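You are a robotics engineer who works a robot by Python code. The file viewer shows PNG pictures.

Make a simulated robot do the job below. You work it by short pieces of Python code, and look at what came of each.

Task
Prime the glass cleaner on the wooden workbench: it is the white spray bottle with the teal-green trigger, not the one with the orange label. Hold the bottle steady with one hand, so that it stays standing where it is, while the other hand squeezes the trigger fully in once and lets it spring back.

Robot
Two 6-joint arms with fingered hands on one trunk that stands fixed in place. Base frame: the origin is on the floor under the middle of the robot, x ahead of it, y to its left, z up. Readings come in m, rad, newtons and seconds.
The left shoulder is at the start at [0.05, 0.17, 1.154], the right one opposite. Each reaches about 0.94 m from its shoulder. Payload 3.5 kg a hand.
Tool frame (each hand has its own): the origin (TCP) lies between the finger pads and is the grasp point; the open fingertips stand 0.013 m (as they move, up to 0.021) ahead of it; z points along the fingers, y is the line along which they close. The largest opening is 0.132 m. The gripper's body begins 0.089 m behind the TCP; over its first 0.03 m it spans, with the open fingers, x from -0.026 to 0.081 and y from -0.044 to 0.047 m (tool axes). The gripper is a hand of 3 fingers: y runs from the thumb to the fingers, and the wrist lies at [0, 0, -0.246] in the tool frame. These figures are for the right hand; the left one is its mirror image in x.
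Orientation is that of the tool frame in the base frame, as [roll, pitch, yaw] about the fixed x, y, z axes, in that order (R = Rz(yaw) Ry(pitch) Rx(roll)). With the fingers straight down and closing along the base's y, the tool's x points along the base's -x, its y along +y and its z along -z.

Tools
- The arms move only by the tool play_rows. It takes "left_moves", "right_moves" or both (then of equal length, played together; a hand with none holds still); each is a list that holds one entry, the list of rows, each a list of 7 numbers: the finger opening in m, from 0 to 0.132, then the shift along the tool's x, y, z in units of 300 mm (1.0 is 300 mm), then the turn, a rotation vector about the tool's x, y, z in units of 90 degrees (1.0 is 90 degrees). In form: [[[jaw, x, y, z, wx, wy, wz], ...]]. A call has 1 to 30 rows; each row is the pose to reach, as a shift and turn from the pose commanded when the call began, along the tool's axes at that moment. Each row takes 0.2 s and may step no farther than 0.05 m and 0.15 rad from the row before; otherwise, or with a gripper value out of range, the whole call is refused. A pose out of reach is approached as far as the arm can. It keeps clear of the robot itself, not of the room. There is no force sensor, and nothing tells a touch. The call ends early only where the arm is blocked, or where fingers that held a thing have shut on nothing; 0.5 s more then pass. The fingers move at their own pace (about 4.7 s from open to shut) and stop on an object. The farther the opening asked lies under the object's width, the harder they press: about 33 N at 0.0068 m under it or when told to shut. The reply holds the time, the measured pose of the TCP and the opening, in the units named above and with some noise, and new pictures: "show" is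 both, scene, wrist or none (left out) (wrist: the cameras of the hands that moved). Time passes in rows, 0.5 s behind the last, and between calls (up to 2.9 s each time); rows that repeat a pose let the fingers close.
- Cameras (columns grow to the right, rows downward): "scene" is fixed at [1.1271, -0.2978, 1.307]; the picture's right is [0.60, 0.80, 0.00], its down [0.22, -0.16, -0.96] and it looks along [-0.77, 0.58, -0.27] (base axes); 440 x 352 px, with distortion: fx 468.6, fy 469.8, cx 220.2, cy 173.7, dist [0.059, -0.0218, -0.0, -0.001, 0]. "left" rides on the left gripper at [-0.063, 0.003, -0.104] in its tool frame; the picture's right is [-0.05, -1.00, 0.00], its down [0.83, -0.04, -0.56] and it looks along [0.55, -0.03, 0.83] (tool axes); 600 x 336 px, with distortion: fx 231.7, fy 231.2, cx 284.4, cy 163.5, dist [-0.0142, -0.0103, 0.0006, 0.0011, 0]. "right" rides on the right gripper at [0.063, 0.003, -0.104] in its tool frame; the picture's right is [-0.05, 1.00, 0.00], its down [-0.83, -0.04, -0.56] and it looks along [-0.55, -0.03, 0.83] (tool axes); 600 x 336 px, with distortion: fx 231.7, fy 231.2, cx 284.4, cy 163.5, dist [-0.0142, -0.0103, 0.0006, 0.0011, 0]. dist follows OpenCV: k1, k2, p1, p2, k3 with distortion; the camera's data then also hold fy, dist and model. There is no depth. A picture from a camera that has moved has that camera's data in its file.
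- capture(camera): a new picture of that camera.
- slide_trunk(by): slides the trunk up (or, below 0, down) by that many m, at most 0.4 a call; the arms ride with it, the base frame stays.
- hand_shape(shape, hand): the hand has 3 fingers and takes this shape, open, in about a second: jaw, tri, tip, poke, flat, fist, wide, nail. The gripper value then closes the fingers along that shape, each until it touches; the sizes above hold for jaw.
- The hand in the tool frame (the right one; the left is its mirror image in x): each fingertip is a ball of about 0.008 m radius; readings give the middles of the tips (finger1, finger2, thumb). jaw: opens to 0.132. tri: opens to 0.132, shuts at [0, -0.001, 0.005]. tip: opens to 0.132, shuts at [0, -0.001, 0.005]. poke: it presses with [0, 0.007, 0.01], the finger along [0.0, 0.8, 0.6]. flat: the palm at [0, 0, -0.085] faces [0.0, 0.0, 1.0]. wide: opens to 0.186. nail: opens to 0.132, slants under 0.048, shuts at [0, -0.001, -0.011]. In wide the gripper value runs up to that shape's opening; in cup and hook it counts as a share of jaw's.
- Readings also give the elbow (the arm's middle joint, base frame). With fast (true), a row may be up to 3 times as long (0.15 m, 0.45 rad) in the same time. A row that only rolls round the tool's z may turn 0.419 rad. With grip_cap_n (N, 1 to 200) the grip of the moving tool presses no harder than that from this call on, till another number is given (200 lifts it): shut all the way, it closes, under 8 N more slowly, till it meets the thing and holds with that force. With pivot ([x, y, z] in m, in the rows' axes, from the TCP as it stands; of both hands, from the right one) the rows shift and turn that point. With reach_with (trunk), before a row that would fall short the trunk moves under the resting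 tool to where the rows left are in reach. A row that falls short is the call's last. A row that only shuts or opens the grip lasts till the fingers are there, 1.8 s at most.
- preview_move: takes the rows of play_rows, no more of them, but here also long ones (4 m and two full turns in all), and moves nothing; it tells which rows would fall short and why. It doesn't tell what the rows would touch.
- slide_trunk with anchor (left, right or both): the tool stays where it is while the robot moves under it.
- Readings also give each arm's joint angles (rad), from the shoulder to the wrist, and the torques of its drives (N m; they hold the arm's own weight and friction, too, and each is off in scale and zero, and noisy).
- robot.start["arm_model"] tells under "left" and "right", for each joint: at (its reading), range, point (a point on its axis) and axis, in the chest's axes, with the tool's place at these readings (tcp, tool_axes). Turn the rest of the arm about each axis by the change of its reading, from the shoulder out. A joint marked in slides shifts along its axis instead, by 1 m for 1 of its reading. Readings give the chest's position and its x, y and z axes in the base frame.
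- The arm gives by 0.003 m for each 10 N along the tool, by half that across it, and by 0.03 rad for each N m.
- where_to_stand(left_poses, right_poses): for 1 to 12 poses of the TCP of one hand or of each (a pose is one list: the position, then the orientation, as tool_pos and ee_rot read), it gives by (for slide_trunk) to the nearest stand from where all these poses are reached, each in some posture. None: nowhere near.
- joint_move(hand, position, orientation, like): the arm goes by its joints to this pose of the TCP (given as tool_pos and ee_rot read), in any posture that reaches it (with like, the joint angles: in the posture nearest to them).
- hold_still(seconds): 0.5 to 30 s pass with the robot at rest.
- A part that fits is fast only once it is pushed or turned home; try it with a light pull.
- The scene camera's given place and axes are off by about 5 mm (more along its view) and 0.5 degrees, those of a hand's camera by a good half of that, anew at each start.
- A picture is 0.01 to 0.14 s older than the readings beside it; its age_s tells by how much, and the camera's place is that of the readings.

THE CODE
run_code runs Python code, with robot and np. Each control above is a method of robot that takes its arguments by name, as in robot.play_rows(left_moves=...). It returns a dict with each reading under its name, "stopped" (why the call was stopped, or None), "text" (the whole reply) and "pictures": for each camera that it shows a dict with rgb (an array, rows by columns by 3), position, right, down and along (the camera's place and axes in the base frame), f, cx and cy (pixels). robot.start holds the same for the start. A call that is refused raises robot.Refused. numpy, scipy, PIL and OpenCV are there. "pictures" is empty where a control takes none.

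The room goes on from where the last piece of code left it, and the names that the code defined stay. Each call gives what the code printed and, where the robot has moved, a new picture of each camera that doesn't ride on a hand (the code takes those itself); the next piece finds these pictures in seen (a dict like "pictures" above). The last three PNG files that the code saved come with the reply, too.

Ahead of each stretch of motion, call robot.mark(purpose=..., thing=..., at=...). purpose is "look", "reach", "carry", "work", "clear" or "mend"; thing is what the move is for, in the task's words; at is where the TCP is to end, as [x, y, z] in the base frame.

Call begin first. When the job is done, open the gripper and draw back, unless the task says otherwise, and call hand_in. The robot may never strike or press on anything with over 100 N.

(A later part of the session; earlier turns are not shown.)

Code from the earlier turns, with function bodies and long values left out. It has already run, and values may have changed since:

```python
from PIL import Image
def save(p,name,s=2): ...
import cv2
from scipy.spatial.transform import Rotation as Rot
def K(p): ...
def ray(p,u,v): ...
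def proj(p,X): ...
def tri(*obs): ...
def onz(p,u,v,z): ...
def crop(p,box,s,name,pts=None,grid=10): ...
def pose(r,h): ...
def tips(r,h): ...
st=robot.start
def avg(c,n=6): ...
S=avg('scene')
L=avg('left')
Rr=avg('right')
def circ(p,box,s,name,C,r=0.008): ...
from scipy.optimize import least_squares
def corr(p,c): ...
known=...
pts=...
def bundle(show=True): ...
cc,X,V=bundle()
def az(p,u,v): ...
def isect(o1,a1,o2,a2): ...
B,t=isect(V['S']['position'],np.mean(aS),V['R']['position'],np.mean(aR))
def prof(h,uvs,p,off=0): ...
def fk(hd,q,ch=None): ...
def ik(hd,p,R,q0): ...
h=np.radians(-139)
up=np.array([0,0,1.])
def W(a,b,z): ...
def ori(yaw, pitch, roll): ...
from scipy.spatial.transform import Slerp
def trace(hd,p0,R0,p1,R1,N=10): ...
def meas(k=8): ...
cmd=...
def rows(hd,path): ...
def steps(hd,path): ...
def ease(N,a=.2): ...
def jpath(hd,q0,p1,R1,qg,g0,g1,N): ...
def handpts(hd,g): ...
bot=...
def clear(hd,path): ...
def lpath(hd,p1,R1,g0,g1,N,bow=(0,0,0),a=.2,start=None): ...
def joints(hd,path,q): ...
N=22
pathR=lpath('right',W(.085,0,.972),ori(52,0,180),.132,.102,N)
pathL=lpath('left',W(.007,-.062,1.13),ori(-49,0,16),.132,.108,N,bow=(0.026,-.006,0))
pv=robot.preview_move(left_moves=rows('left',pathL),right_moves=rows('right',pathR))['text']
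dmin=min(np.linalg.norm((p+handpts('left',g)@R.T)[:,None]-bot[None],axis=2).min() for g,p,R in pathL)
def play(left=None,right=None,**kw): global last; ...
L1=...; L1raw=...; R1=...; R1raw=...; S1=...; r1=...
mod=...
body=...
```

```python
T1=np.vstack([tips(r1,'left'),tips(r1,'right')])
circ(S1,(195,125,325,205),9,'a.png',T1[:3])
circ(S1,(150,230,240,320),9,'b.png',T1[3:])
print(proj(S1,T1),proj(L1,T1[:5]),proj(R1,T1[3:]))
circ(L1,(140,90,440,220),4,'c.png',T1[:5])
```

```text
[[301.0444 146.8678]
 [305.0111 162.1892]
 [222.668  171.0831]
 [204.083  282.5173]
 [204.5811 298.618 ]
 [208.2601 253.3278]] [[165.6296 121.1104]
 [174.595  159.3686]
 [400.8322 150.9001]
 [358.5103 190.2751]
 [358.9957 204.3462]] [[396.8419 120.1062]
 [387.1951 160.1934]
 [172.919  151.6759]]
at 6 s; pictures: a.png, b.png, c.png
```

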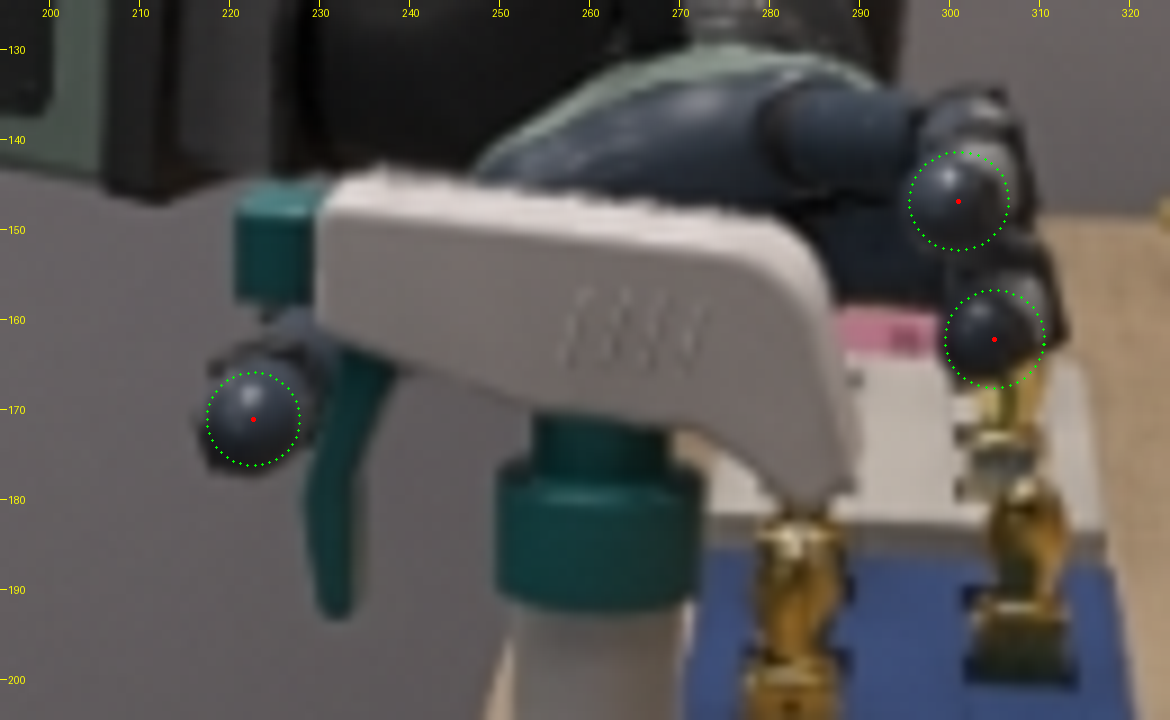

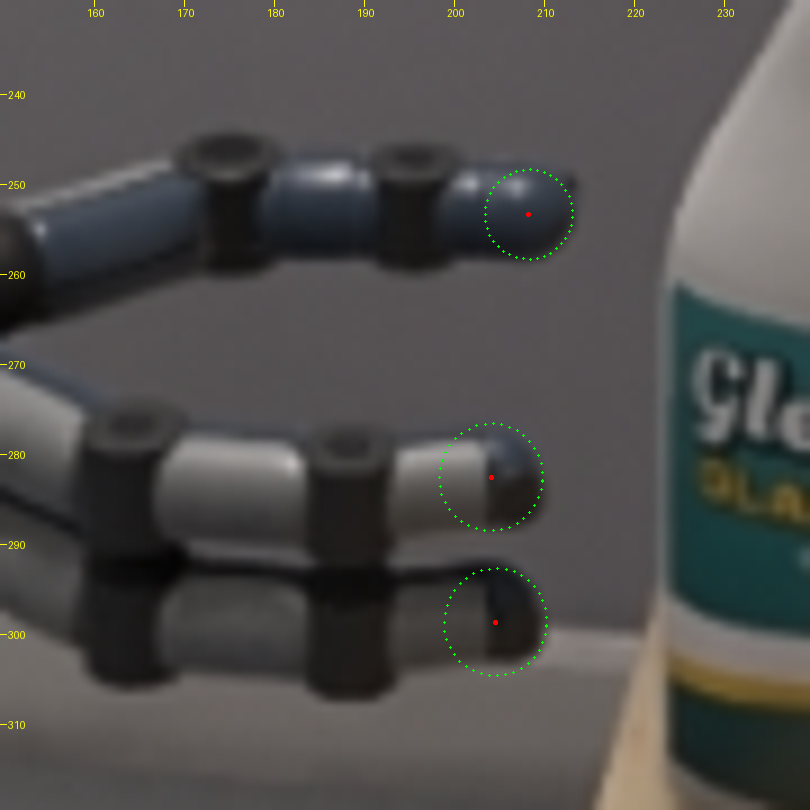

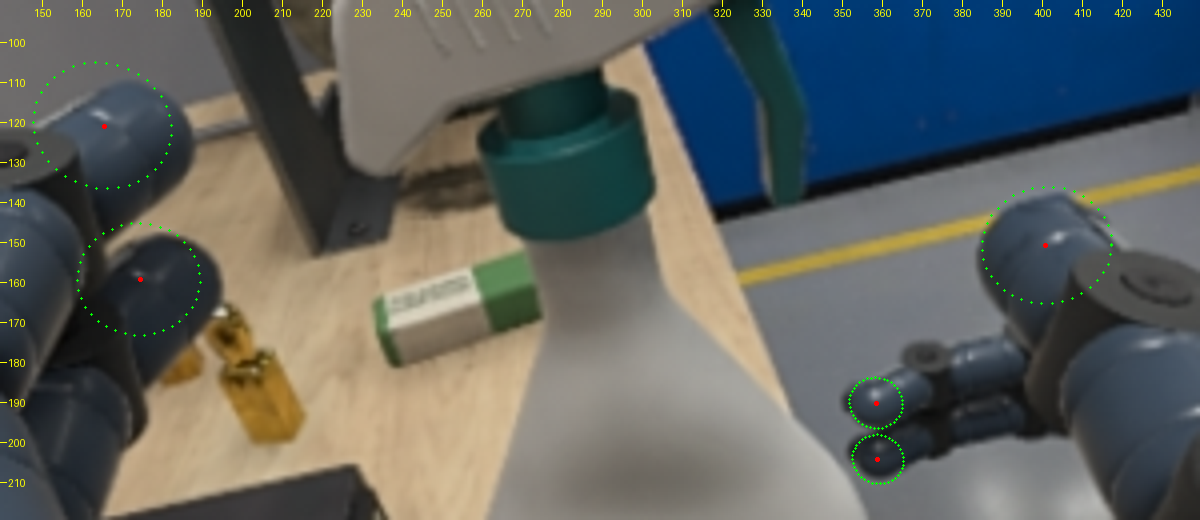

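```python
views2={'S':(S,0),'L':(L,1),'R':(Rr,2),'L1':(L1raw,1),'R1':(R1raw,2)}
pts2={k:list(v) for k,v in pts.items()}
pts2['tare'].append(('R1',196.2,123));pts2['labTL'].append(('R1',317.3,84.5));pts2['labBL'].append(('R1',314.3,196.8));pts2['head']+=[('R1',242.5,85),('L1',282,305)]
del pts2['trigtip']
known2=known+[('S',T1[0],(300.8,146.9),.7),('S',T1[1],(304.6,161.9),.7),('S',T1[2],(222.8,171.1),.7),('S',T1[3],(204.2,282.6),.7),('S',T1[5],(208.3,253.2),.7),
('L1',T1[0],(171,125),2),('L1',T1[1],(179.5,161.5),2),('L1',T1[2],(400,152.5),2),('L1',T1[3],(357.7,190),1),('L1',T1[4],(359.3,203),1)]
sym={'nozBF':(.007,[('S',1,220.7,158),('L1',-1,353.5,70.8)]),'nozTF':(.007,[('S',1,220.7,148.5),('L1',-1,352,47.5)]),'nozBR':(.007,[('S',1,229.5,158.5),('L1',-1,333.5,75)]),
'trig':(.006,[('S',1,231.8,193.2),('L1',-1,335.5,141),('R',1,583,89)]),'knee':(.006,[('S',1,228.2,179),('L1',-1,341,116)]),
'colT':(.016,[('S',1,260,180),('L1',-1,281,127.5)]),'colB':(.016,[('S',1,260,192.8),('L1',-1,285.5,148.8)]),
'tail':(.011,[('S',1,283.5,181.5),('L1',-1,235,133.5)]),'crease':(.011,[('S',1,271.5,172),('L1',-1,251,116.5)])}
names=list(pts2);sn=list(sym);vk=list(views2)
X0=[tri(*[(views2[v][0],u,w) for v,u,w in pts2[k]])[0] for k in names]
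Y0=[[*prof(h,[sym[k][1][0][2:]],V['S'],sym[k][0])[0],sym[k][0]] for k in sn]
neck=[('S',251.6,200),('S',270.4,200),('R',599,106),('R',583,143.5),('L1',271,152),('L1',302.5,146)]
def unpack(x):
    c=x[:18].reshape(3,6);e=x[18:48].reshape(5,6);b=x[48:52];Xs=x[52:52+3*len(names)].reshape(-1,3);Ys=x[52+3*len(names):].reshape(-1,3)
    return c,e,b,Xs,Ys,{k:corr(p,c[i]+e[j]) for j,(k,(p,i)) in enumerate(views2.items())}
def res(x):
    c,e,b,Xs,Ys,VV=unpack(x)
    r=[c[0]/[.005,.005,.008,.009,.009,.009],c[1]/[.002,.002,.003,.005,.005,.005],c[2]/[.002,.002,.003,.005,.005,.005],(e/[.0007,.0007,.0007,.003,.003,.003]).ravel()]
    for v,Y,uv,s in known2: r.append((proj(VV[v],Y)[0]-uv)/s)
    for k,Y in zip(names,Xs):
        for v,u,w in pts2[k]: r.append((proj(VV[v],Y)[0]-(u,w))/(2 if k=='head' else .7))
    ff=np.array([np.cos(b[2]),np.sin(b[2]),0]);nn=np.array([-ff[1],ff[0],0])
    for k,(a,z,w) in zip(sn,Ys):
        r.append([(w-sym[k][0])/(.0005 if 'col' in k else .002)])
        for v,s,u,ww in sym[k][1]: r.append((proj(VV[v],np.r_[b[:2],z]+a*ff+s*w*nn)[0]-(u,ww))/(.6 if v=='S' else 1.2))
    for v,u,w in neck:
        o,d=ray(VV[v],u,w);d=d[:2]/np.linalg.norm(d[:2]);q=b[:2]-o[:2];r.append([(abs(q[0]*d[1]-q[1]*d[0])-b[3])/.0006])
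    return np.concatenate(r)
s=least_squares(res,np.r_[cc.ravel(),np.zeros(30),B,h,.013,np.ravel(X0),np.ravel(Y0)],loss='soft_l1',x_scale=.01,max_nfev=40)
c2,e2,b2,Xs,Ys,V2=unpack(s.x)
print(c2,e2,b2,np.degrees(b2[2]),s.cost,sep='\n')
print(np.sqrt(np.diag(np.linalg.inv(s.jac.T@s.jac)))[48:52])
for k,y in zip(sn,Ys):print(k,y)
ff=np.array([np.cos(b2[2]),np.sin(b2[2]),0]);nn=np.array([-ff[1],ff[0],0])
for k,y in zip(names,Xs):print(k,y,(y-np.r_[b2[:2],0])@ff,(y-np.r_[b2[:2],0])@nn)
```

```text
[[-0.0074 -0.0003 -0.0015 -0.0006 -0.0048 -0.0018]
 [-0.0023 -0.0011 -0.0031 -0.0046  0.0007  0.002 ]
 [ 0.0002 -0.0005 -0.0002 -0.0013 -0.0022 -0.001 ]]
[[-0.0001 -0.     -0.     -0.0001 -0.0005 -0.0002]
 [ 0.0002  0.0001  0.0004 -0.0008  0.0011 -0.0003]
 [ 0.0004  0.0001  0.0001 -0.0011  0.0005 -0.0001]
 [-0.0005 -0.0003 -0.0006 -0.0005 -0.0008  0.001 ]
 [-0.0004 -0.0002 -0.0001  0.0006 -0.0014 -0.0002]]
[ 0.65    0.1165 -2.4493  0.0132]
-140.33172468789684
16.901896390604904
[0.0006 0.0006 0.0189 0.0003]
nozBF [0.0571 1.1515 0.007 ]
nozTF [0.0572 1.1655 0.0071]
nozBR [0.0442 1.1516 0.0071]
trig [0.0408 1.1007 0.006 ]
knee [0.0463 1.1213 0.0063]
colT [0.0008 1.1261 0.0159]
colB [0.0001 1.1079 0.0159]
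tail [-0.0326  1.1259  0.0118]
crease [-0.0163  1.1377  0.0129]
tare [0.5992 0.2684 0.9193] -0.057874266411965816 -0.1494063826973473
d1 [0.5317 0.3201 0.9189] -0.03894090172206043 -0.2322690790828536
d2 [0.548  0.3361 0.9193] -0.061644313614747176 -0.23419132723387215
d3 [0.5887 0.2946 0.9176] -0.06651948651759133 -0.17625732507164985
d4 [0.573  0.2785 0.9175] -0.04411245932101399 -0.17392223547183303
bb [0.4635 0.4654 0.9021] -0.07906983336555502 -0.38765137419061285
bt [0.4643 0.4648 0.9384] -0.07938707469370174 -0.3866646223154295
head [0.6318 0.1881 0.9756] -0.03167673820477735 -0.06683145604789409
labTL [0.622  0.073  0.9988] 0.04931369350409249 0.015581687347248437
labBL [0.6221 0.0732 0.9111] 0.04914793178543608 0.015484141076629113
stamp [0.1474 0.8938 0.9812] -0.1093106617745123 -0.9191682017534012
hole [0.4192 0.4686 0.9379] -0.047053869135535914 -0.4183532450382311
at 6 s; pictures: none, as the robot has not moved
```

```python
B=b2[:2].copy();h=np.radians(-140);f=np.array([np.cos(h),np.sin(h),0]);n=np.array([-np.sin(h),np.cos(h),0])
def loc(p): 
    d=np.atleast_2d(p)-np.r_[B,0]; return np.stack([d@f,d@n,d[:,2]],1)
cS=c2[0]+e2[0]
pathR=lpath('right',W(.005,0,.971),ori(40,0,180),.102,.084,9,a=.3)
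for g,p,R in pathR: print(loc(p+np.array([[0,g/2+.008,.005],[0,-g/2-.009,.004]])@R.T).ravel())
pv=robot.preview_move(right_moves=rows('right',pathR))['text'];print(pv)
if pv.startswith('every row'):
    pe,Re=pathR[-1][1:]
    pathR+=[(0.0,pe,Re)]
    robot.mark(purpose='reach',thing='glass cleaner bottle',at=[float(x) for x in pe])
    r2=play(right=pathR,grip_cap_n=20)
    S2=corr(avg('scene',3),cS);L2=corr(avg('left',3),c2[1]);R2=corr(avg('right',3),c2[2])
    save(L2,'a.png');save(R2,'b.png');crop(L2,(210,30,370,170),8,'c.png')
```

```text
[ 0.0659  0.058   0.972   0.0908 -0.0578  0.972 ]
[ 0.0601  0.0574  0.9719  0.0826 -0.0573  0.9719]
[ 0.0503  0.0564  0.9717  0.0689 -0.0564  0.9717]
[ 0.0397  0.0551  0.9716  0.0542 -0.0554  0.9716]
[ 0.029   0.0538  0.9714  0.0395 -0.0543  0.9714]
[ 0.0182  0.0524  0.9713  0.025  -0.0531  0.9713]
[ 0.0081  0.0511  0.9711  0.0116 -0.052   0.9711]
[ 0.002   0.0503  0.971   0.0037 -0.0512  0.971 ]
[ 0.     0.05   0.971  0.001 -0.051  0.971]
every row is in reach
right fingertips at the last pose, as now bent (base frame): [[0.688, 0.071, 0.984], [0.688, 0.071, 0.96], [0.611, 0.161, 0.972]]
clock: 10.1
left_tool_pos: [0.6044, 0.1578, 1.1318]
left_ee_rot: [1.565, 1.296, 0.708]
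left_grip_width: 0.1083
left_shape: jaw
left_fingertips: [[-0.0112, 0.0624, 0.0048], [0.0125, 0.0629, 0.0051], [-0.0004, -0.0632, 0.0036]]
left_joint angles: [0.417, 1.517, 0.0, 0.01, 1.588, -1.276, -0.333]
left_joint torques: [0.53, 9.43, -0.83, -0.7, 0.79, -0.17, 0.28]
left_elbow: [0.3496, 0.302, 1.1374]
right_tool_pos: [0.6457, 0.1129, 0.9719]
right_ee_rot: [2.016, -1.567, 1.821]
right_grip_width: 0.0511
right_shape: jaw
right_fingertips: [[0.0122, 0.0306, 0.0049], [-0.0122, 0.0306, 0.0057], [-0.0001, -0.0381, 0.0042]]
right_joint angles: [-0.297, 1.169, 0.0, 0.042, 2.318, -0.557, -0.833]
right_joint torques: [0.51, 7.86, 0.82, -10.34, 0.21, -1.09, 0.36]
right_elbow: [0.3685, -0.0705, 1.0128]
right joints allow a turn about the tool's z of: [3.84, -2.094]
trunk travel left (down, up): [-0.639, 0.071]
chest position: [0.0001, 0.001, 1.1523]
chest axes: [[1.0, 0.0, -0.0001], [0.0, 1.0, -0.0002], [0.0001, 0.0002, 1.0]]
left err [ 0.0003 -0.0008  0.0018] [-0.0041  0.0023 -0.002 ]
right err [-0.0005 -0.0004  0.0009] [-0.0037 -0.0009 -0.0027]
at 10 s; pictures: scene, a.png, b.png, c.png
```

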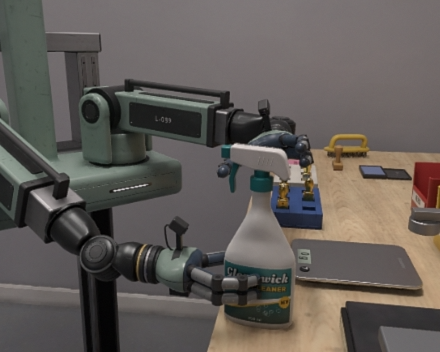

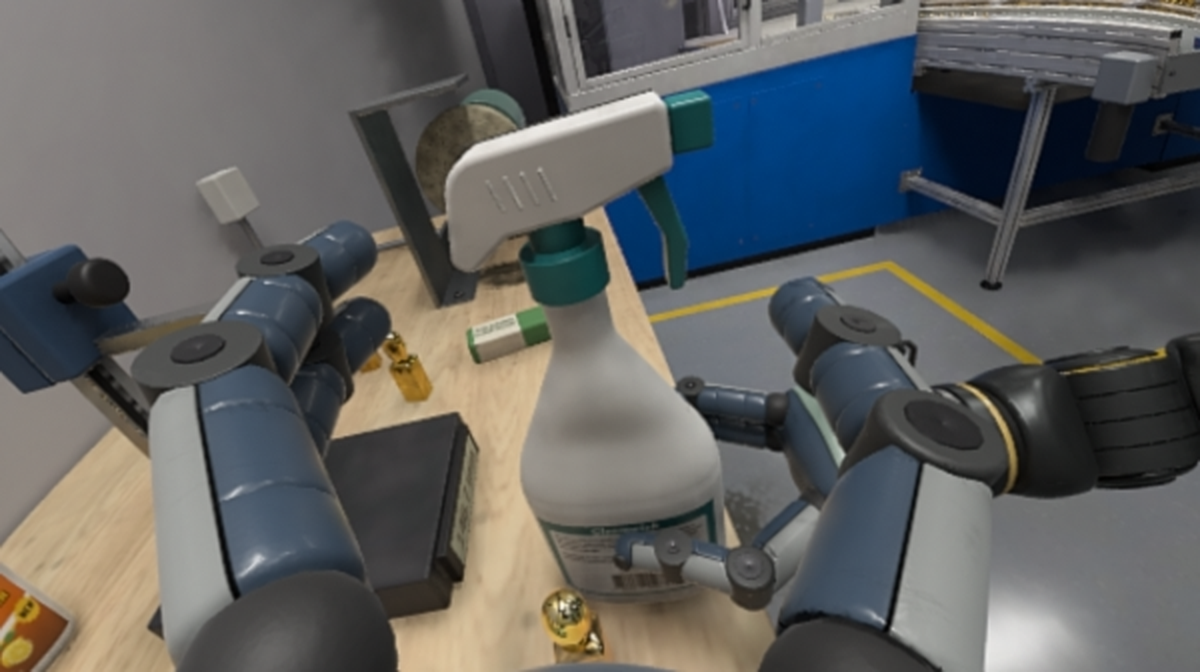

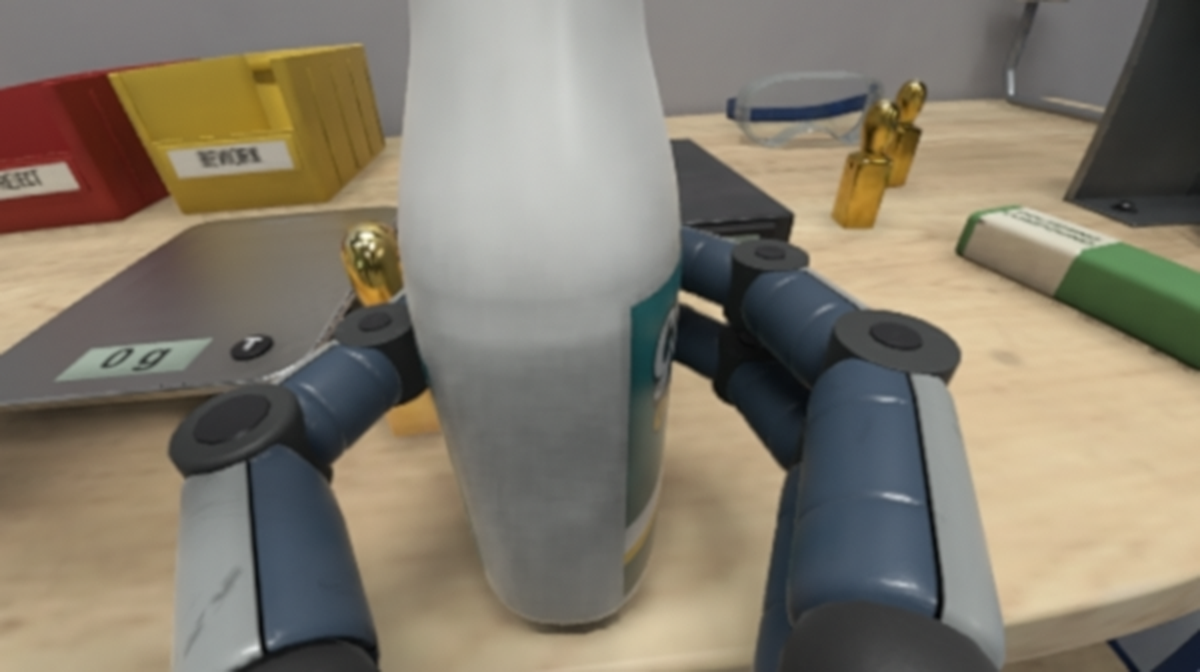

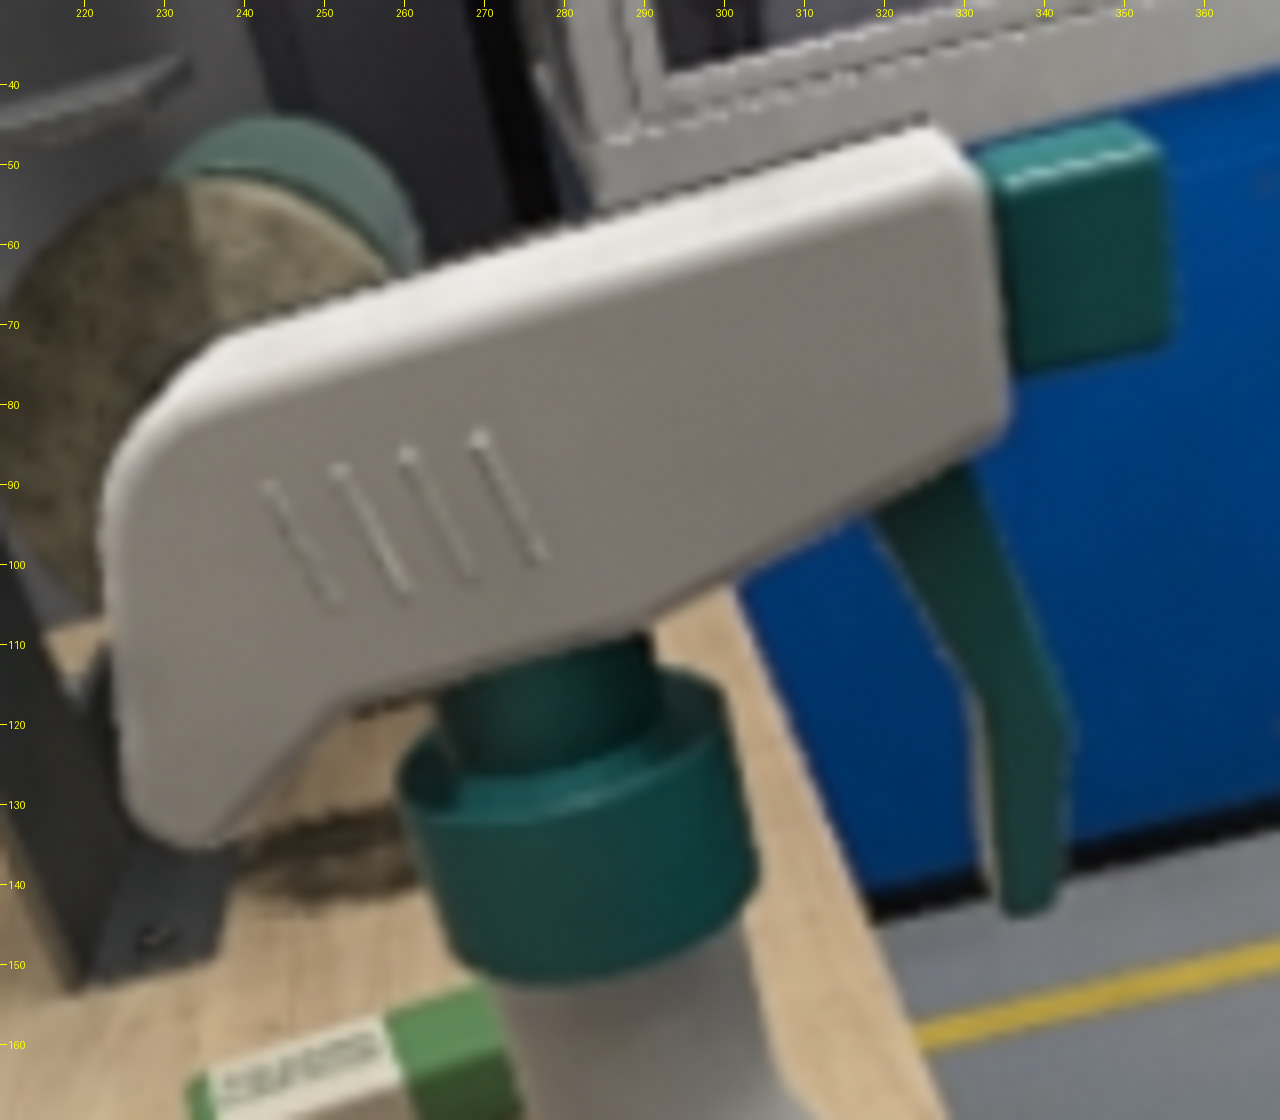

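```python
Lc=dict(V2['L1']);Lc['rgb']=L2['rgb']
Yd=dict(zip(sn,Ys))
new={'nozBF':(356.3,72.5),'nozTF':(354.5,48.3),'trig':(338,144),'tail':(234.5,135.5),'colB':(286,151.5),'crease':(251,118),'nozBR':(335.7,76.8)}
def rs(x):
    out=[]
    for k,uv in new.items():
        a,z,w=Yd[k];old=[o[2:] for o in sym[k][1] if o[0]=='L1'][0]
        out.append(proj(Lc,W(a+x[0],-w+x[1]+x[2]*a,z))[0]-proj(Lc,W(a,-w,z))[0]-(np.array(uv)-old))
    return np.concatenate(out)
s=least_squares(rs,[0,0,0]);print(s.x,s.fun)
B0=B.copy();h0=h
B=W(s.x[0],s.x[1],0)[:2];h=b2[2]+s.x[2];f=np.array([np.cos(h),np.sin(h),0]);n=np.array([-np.sin(h),np.cos(h),0]);print(B,np.degrees(h))
back=prof(h,[(237,71.5),(228,79),(222.5,89),(222.3,100),(223.3,115),(225,129),(228,134)],Lc,-.008);print('back',back)
tf=prof(h,[(331,87.5),(337,103),(343,117),(343.5,124),(342.5,134),(341.5,142),(338,144)],Lc,-.006);print('trig front',tf)
print('trig back',prof(h,[(318,95),(330.5,114),(333,124),(334.5,142)],Lc,-.006))
circ(R2,(160,90,480,240),4,'a.png',tips(r2,'right'))
```

```text
[ 0.0005 -0.0041 -0.0216] [-0.0136 -0.0258  0.388   0.2305 -0.702  -0.0527  0.3191 -0.0652  0.102  -0.0485  0.0249  0.4208 -0.1047 -0.1223]
[0.647  0.1193] -141.5695027893871
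back [[-0.0173  1.1687]
 [-0.0248  1.1655]
 [-0.0308  1.1601]
 [-0.0338  1.1529]
 [-0.0372  1.1423]
 [-0.04    1.1315]
 [-0.0393  1.1271]]
trig front [[0.0406 1.1449]
 [0.0434 1.1333]
 [0.0465 1.1221]
 [0.0464 1.1165]
 [0.0449 1.1085]
 [0.0436 1.1018]
 [0.0408 1.1005]]
trig back [[0.0314 1.1417]
 [0.0381 1.1262]
 [0.0389 1.1181]
 [0.0384 1.1028]]
at 10 s; pictures: a.png
```

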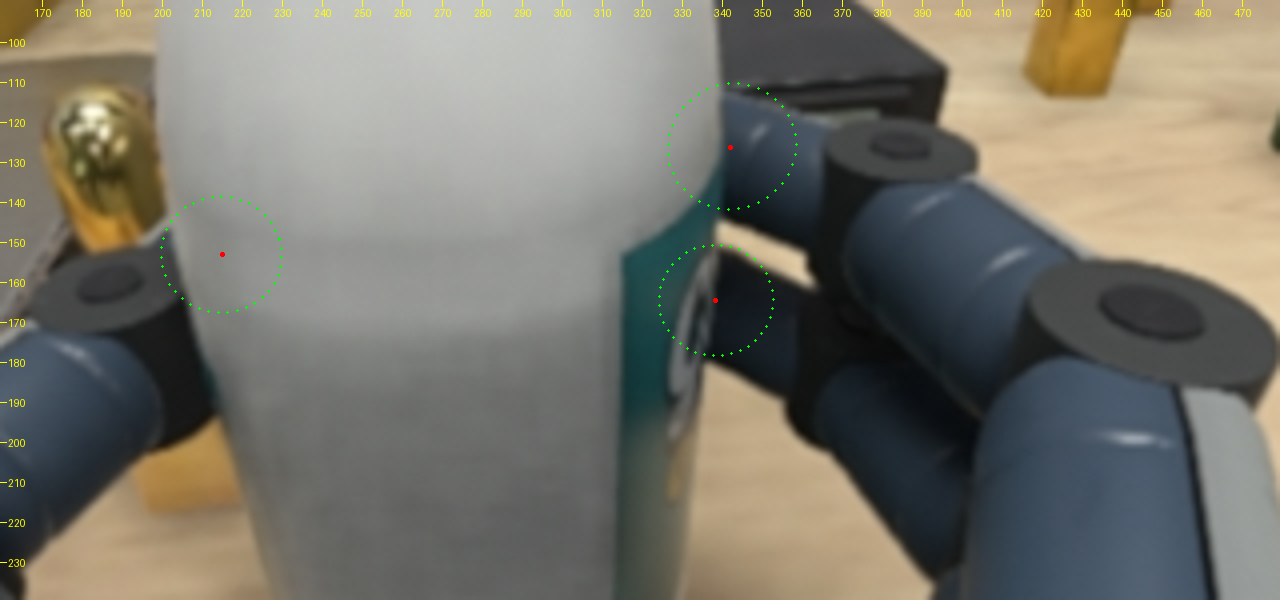

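```python
cmd['left']=(cmd['left'][0]+np.array([.0002,-.0005,.0015]),cmd['left'][1])
yawL=np.degrees(h)+90+.5
Fc=W(-.0432,.001,1.1462)
def pinch(g,th,extra=0):
    R=ori(yawL,0,th);return Fc-R@np.array([0,g/2+.008-extra,.0045]),R
pe,Re=pinch(.087,20)
pathL=lpath('left',pe,Re,.108,.102,7,a=.35)
for g,p,R in pathL: print(loc(p+np.array([[-.012,g/2+.008,.005],[.012,g/2+.008,.005],[0,-g/2-.009,.004]])@R.T).ravel())
pv=robot.preview_move(left_moves=rows('left',pathL))['text'];print(pv)
if pv.startswith('every row'):
    robot.mark(purpose='reach',thing='trigger of the glass cleaner',at=[float(x) for x in pe])
    r3=play(left=pathL)
    S3=corr(avg('scene',3),cS);L3=corr(avg('left',3),c2[1])
    print(loc(tips(r3,'left')))
    save(L3,'a.png');circ(S3,(195,125,325,205),9,'b.png',tips(r3,'left'))
    mod=[W(a,-.008,z) for a,z in back]+[W(a,-.006,z) for a,z in tf]
    crop(L3,(150,40,450,230),4,'c.png',mod)
```

```text
[-0.0471 -0.052   1.1601 -0.0538 -0.0523  1.1371  0.0693 -0.048   1.1139]
[-0.047  -0.0446  1.1602 -0.0539 -0.0448  1.1372  0.0682 -0.0411  1.113 ]
[-0.0468 -0.0325  1.1602 -0.054  -0.0327  1.1373  0.0665 -0.03    1.1117]
[-0.0466 -0.0204  1.1601 -0.0541 -0.0206  1.1374  0.0648 -0.0189  1.1104]
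[-0.0463 -0.0084  1.1601 -0.0543 -0.0085  1.1374  0.063  -0.0077  1.1091]
[-0.0462 -0.001   1.1601 -0.0543 -0.0011  1.1375  0.0619 -0.0009  1.1083]
[-0.0461  0.0015  1.16   -0.0544  0.0014  1.1375  0.0616  0.0014  1.1081]
every row is in reach
left fingertips at the last pose, as now bent (base frame): [[0.686, 0.148, 1.16], [0.692, 0.153, 1.138], [0.597, 0.078, 1.106]]
clock: 12.1
left_tool_pos: [0.641, 0.1185, 1.129]
left_ee_rot: [1.563, 1.221, 0.673]
left_grip_width: 0.1012
left_shape: jaw
left_fingertips: [[-0.0114, 0.0588, 0.0049], [0.0112, 0.0588, 0.0048], [0.0003, -0.0598, 0.0039]]
left_joint angles: [0.311, 1.515, 0.0, 0.037, 1.595, -1.201, -0.41]
left_joint torques: [1.05, 10.84, -0.9, -1.01, 0.75, -0.18, 0.2]
left_elbow: [0.3882, 0.2777, 1.1354]
right_tool_pos: [0.6456, 0.113, 0.9719]
right_ee_rot: [2.03, -1.569, 1.808]
right_grip_width: 0.0507
right_shape: jaw
right_fingertips: [[0.0122, 0.0306, 0.0049], [-0.0122, 0.0306, 0.0057], [-0.0001, -0.0381, 0.0042]]
right_joint angles: [-0.298, 1.169, 0.0, 0.042, 2.318, -0.557, -0.833]
right_joint torques: [1.01, 7.99, 1.16, -9.65, 0.07, -0.96, 0.41]
right_elbow: [0.3685, -0.0705, 1.0128]
left joints allow a turn about the tool's z of: [2.618, -3.316]
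trunk travel left (down, up): [-0.639, 0.071]
chest position: [0.0001, 0.001, 1.1523]
chest axes: [[1.0, 0.0, -0.0001], [0.0, 1.0, -0.0003], [0.0001, 0.0003, 1.0]]
left err [0.     0.0001 0.0004] [-0.0016 -0.0022  0.0009]
right err [-0.0006 -0.0003  0.0009] [-0.0017 -0.0004 -0.0017]
[[-0.0462  0.0012  1.1599]
 [-0.0539  0.0011  1.1386]
 [ 0.0612  0.0014  1.1082]]
at 12 s; pictures: scene, a.png, b.png, c.png
```

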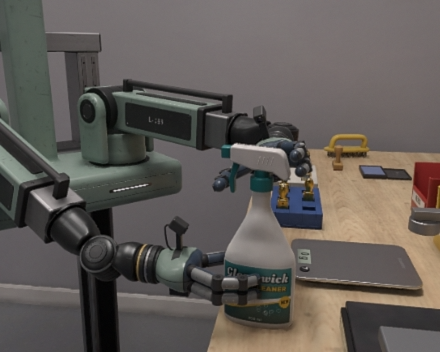

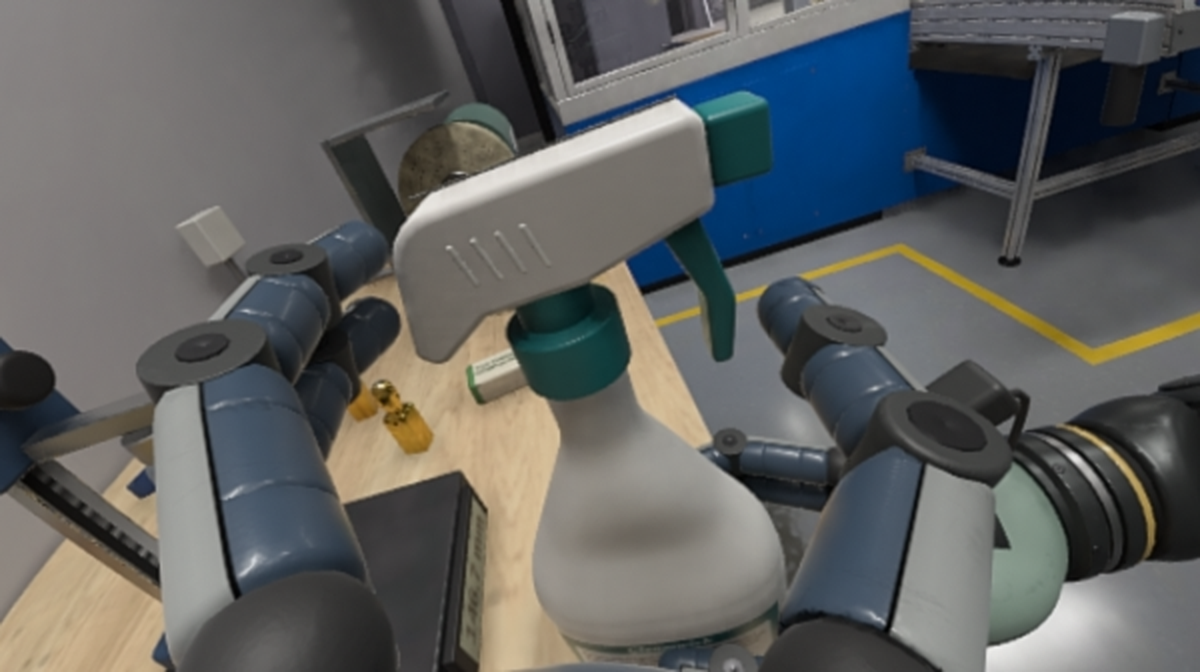

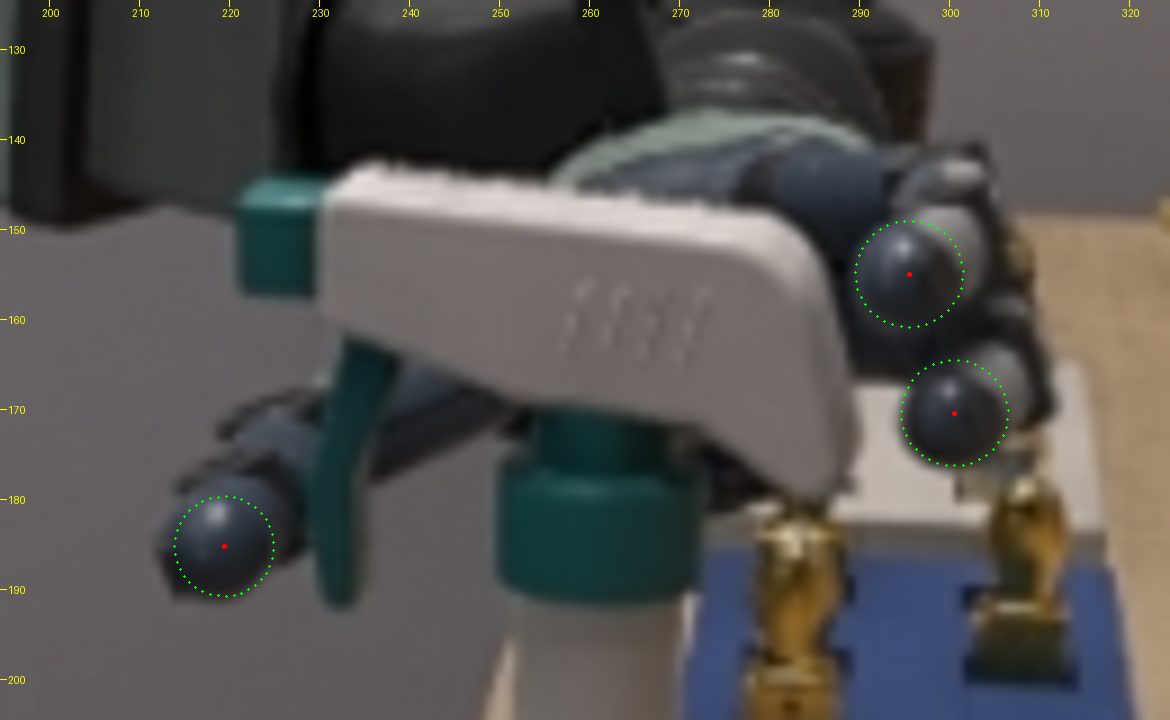

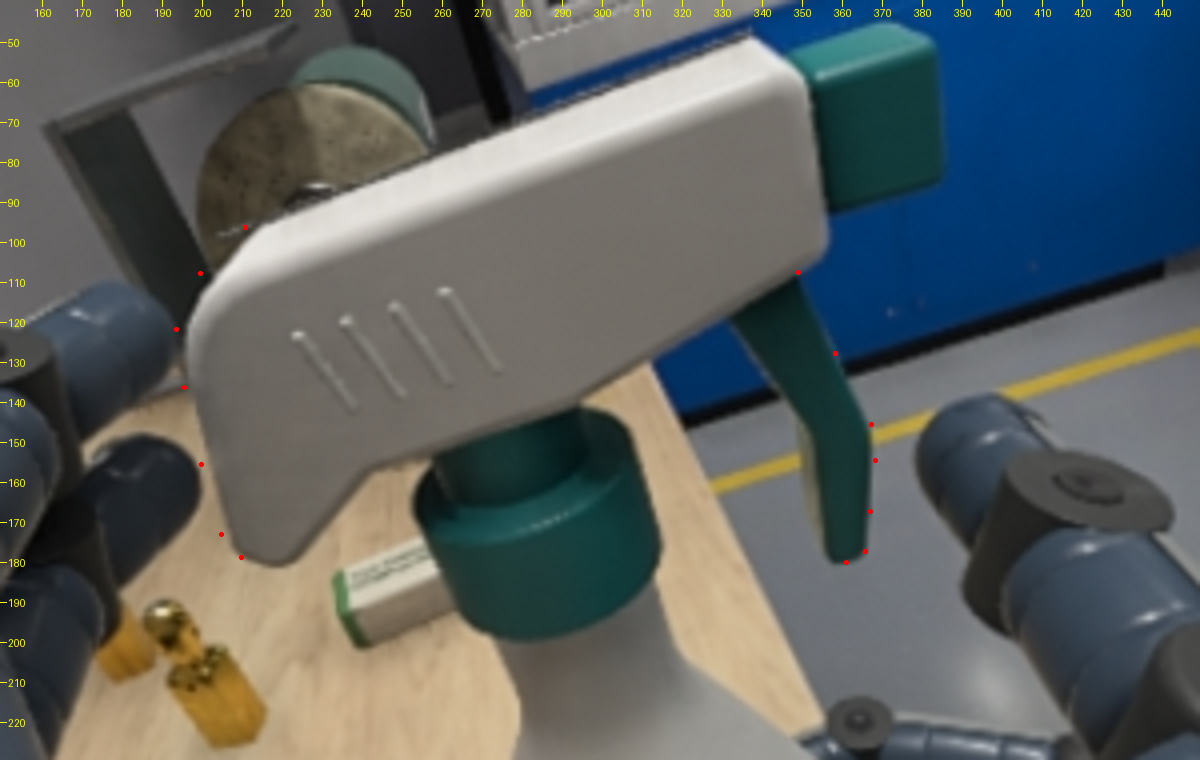

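```python
p0,R0=cmd['left'];P_open=(p0.copy(),R0.copy())
gs=[.0965,.091,.086,.082,.078,.074,.070,.066,.062,.058,.054,.054]
sh=[0,0,0,.0012,.0032,.0053,.0074,.0092,.0103,.011,.011,.011]
pathL=[]
for g,d in zip(gs,sh):
    p,R=pinch(.087,20+2*d/.011,d);pathL.append((g,p,R))
robot.mark(purpose='work',thing='trigger of the glass cleaner',at=[float(x) for x in pathL[-1][1]])
r4=play(left=pathL,grip_cap_n=30)
S4=corr(avg('scene',3),cS);L4=corr(avg('left',3),c2[1])
print(loc(tips(r4,'left')))
save(L4,'a.png');circ(S4,(195,125,325,205),9,'b.png',tips(r4,'left'))
crop(L4,(150,40,450,230),4,'c.png',mod)
```

```text
clock: 15.1
left_tool_pos: [0.6497, 0.1255, 1.1287]
left_ee_rot: [1.579, 1.193, 0.686]
left_grip_width: 0.0696
left_shape: jaw
left_fingertips: [[-0.0121, 0.0438, 0.0045], [0.0117, 0.0417, 0.0046], [-0.0003, -0.0439, 0.0044]]
left_joint angles: [0.318, 1.52, 0.0, 0.049, 1.588, -1.21, -0.431]
left_joint torques: [2.32, 12.8, -0.47, 0.96, 1.53, 0.57, 0.05]
left_elbow: [0.3999, 0.2849, 1.1339]
right_tool_pos: [0.6468, 0.1125, 0.974]
right_ee_rot: [1.95, -1.569, 1.887]
right_grip_width: 0.0507
right_shape: jaw
right_fingertips: [[0.0116, 0.029, 0.0049], [-0.0122, 0.0306, 0.0057], [-0.0001, -0.0381, 0.0042]]
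right_joint angles: [-0.298, 1.171, 0.0, 0.042, 2.318, -0.555, -0.833]
right_joint torques: [2.64, 5.69, 0.6, -11.14, 0.13, -0.31, 0.44]
right_elbow: [0.3677, -0.0693, 1.0109]
left joints allow a turn about the tool's z of: [2.443, -3.316]
trunk travel left (down, up): [-0.639, 0.071]
chest position: [0.0001, 0.001, 1.1523]
chest axes: [[1.0, 0.0, -0.0001], [0.0, 1.0, -0.0003], [0.0001, 0.0003, 1.0]]
left err [ 0.0003  0.0002 -0.0023] [-0.0015  0.0067 -0.0011]
right err [ 0.0006 -0.0008  0.003 ] [-0.0017 -0.0006 -0.0027]
[[-0.0423  0.0011  1.1561]
 [-0.0491  0.0011  1.1332]
 [ 0.0349  0.0015  1.1128]]
at 15 s; pictures: scene, a.png, b.png, c.png
```

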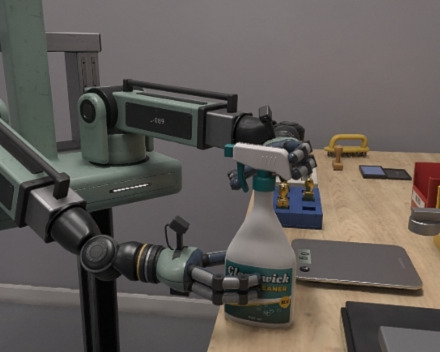

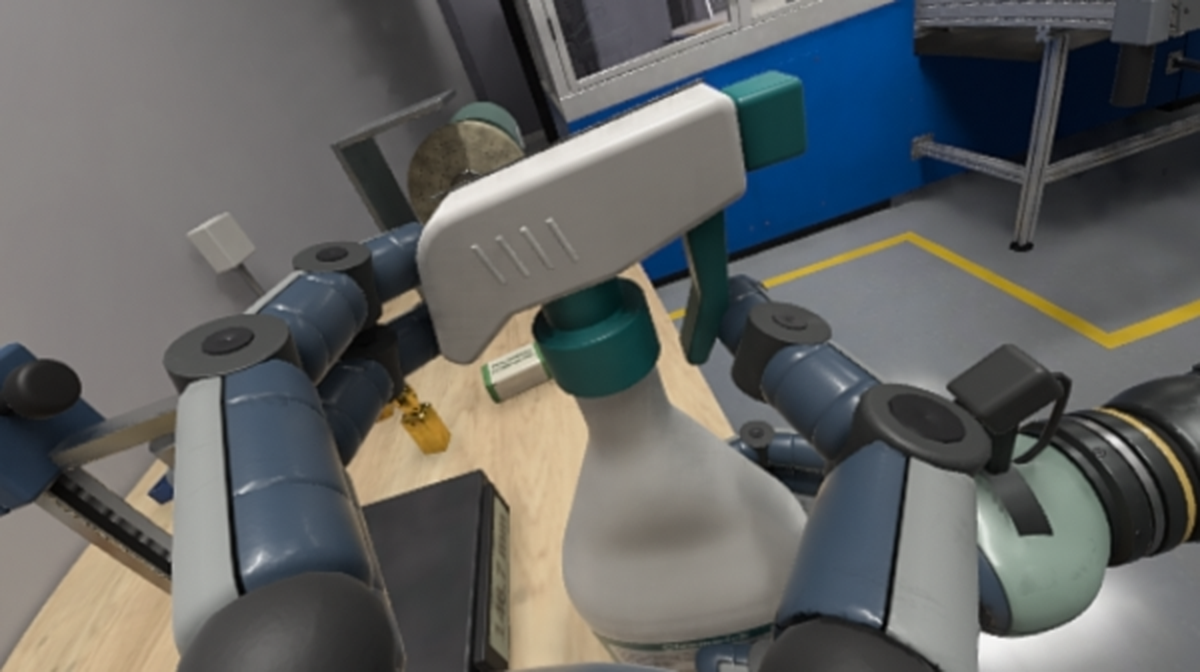

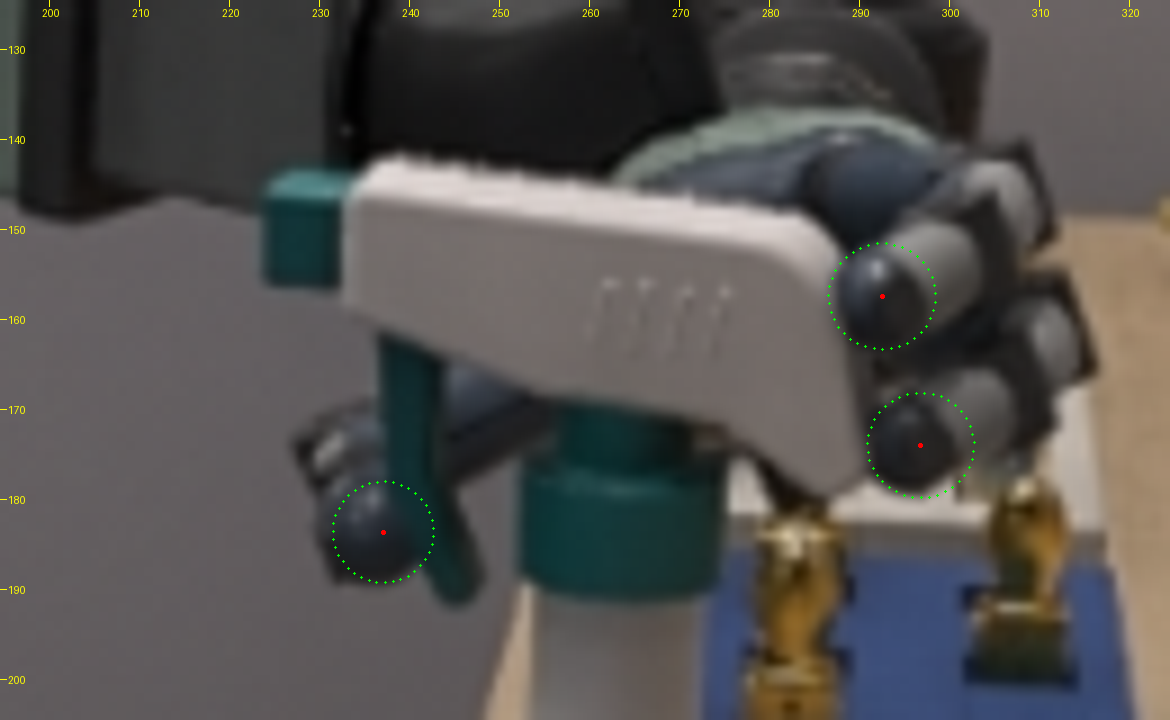

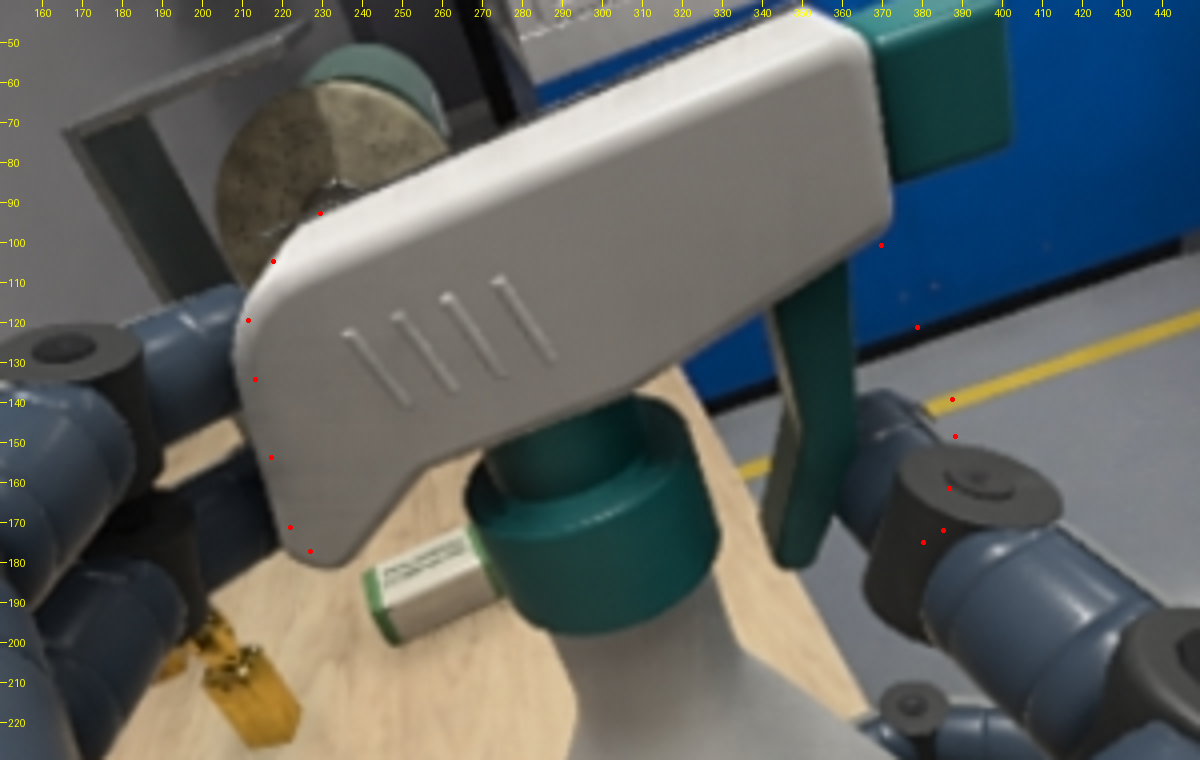

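```python
def trig_angle(p):
    # rectify the near-side plane of the head and fit the trigger's front edge
    a=np.arange(-.05,.07,.00025);z=np.arange(1.18,1.09,-.00025);A,Z=np.meshgrid(a,z)
    Xw=np.r_[B,0]+A.reshape(-1,1)*f-.006*n+Z.reshape(-1,1)*up
    uv=proj(p,Xw).reshape(*A.shape,2).astype(np.float32)
    return cv2.remap(p['rgb'],uv[...,0],uv[...,1],cv2.INTER_CUBIC)
p,R=pinch(.087,22,.0075)
r5=play(left=[(.048,p,R),(0.0,p,R)],grip_cap_n=45)
S5=corr(avg('scene',3),cS);L5=corr(avg('left',3),c2[1])
print(loc(tips(r5,'left')))
circ(S5,(195,125,325,205),9,'b.png',tips(r5,'left'))
crop(L5,(150,40,450,230),4,'c.png',mod)
Image.fromarray(np.hstack([trig_angle(q) for q in (L3,L4,L5)])).save('a.png')
```

```text
clock: 15.8
left_tool_pos: [0.6483, 0.1234, 1.1292]
left_ee_rot: [1.573, 1.188, 0.683]
left_grip_width: 0.0695
left_shape: jaw
left_fingertips: [[-0.0121, 0.0438, 0.0045], [0.0117, 0.0417, 0.0046], [-0.0003, -0.0439, 0.0044]]
left_joint angles: [0.314, 1.517, 0.0, 0.045, 1.59, -1.206, -0.438]
left_joint torques: [1.15, 11.31, -0.95, -0.43, 0.96, 0.38, 0.16]
left_elbow: [0.399, 0.2825, 1.1325]
right_tool_pos: [0.6464, 0.1121, 0.9737]
right_ee_rot: [2.007, -1.566, 1.829]
right_grip_width: 0.0507
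right_shape: jaw
right_fingertips: [[0.0116, 0.029, 0.0049], [-0.0122, 0.0306, 0.0057], [-0.0001, -0.0381, 0.0042]]
right_joint angles: [-0.298, 1.169, 0.0, 0.042, 2.32, -0.557, -0.833]
right_joint torques: [2.46, 6.73, 0.23, -9.77, 0.17, -0.67, 0.36]
right_elbow: [0.368, -0.0707, 1.0131]
left joints allow a turn about the tool's z of: [2.443, -3.316]
trunk travel left (down, up): [-0.639, 0.071]
chest position: [0.0, 0.001, 1.1523]
chest axes: [[1.0, 0.0, 0.0], [0.0, 1.0, -0.0002], [0.0, 0.0002, 1.0]]
left err [ 0.0014  0.0002 -0.0005] [-0.0001  0.0014  0.0015]
right err [ 0.0002 -0.0012  0.0027] [-0.0046 -0.0012 -0.0037]
[[-0.0397  0.0017  1.1568]
 [-0.0467  0.0017  1.1339]
 [ 0.0372  0.0024  1.1131]]
at 16 s; pictures: scene, b.png, c.png, a.png
```

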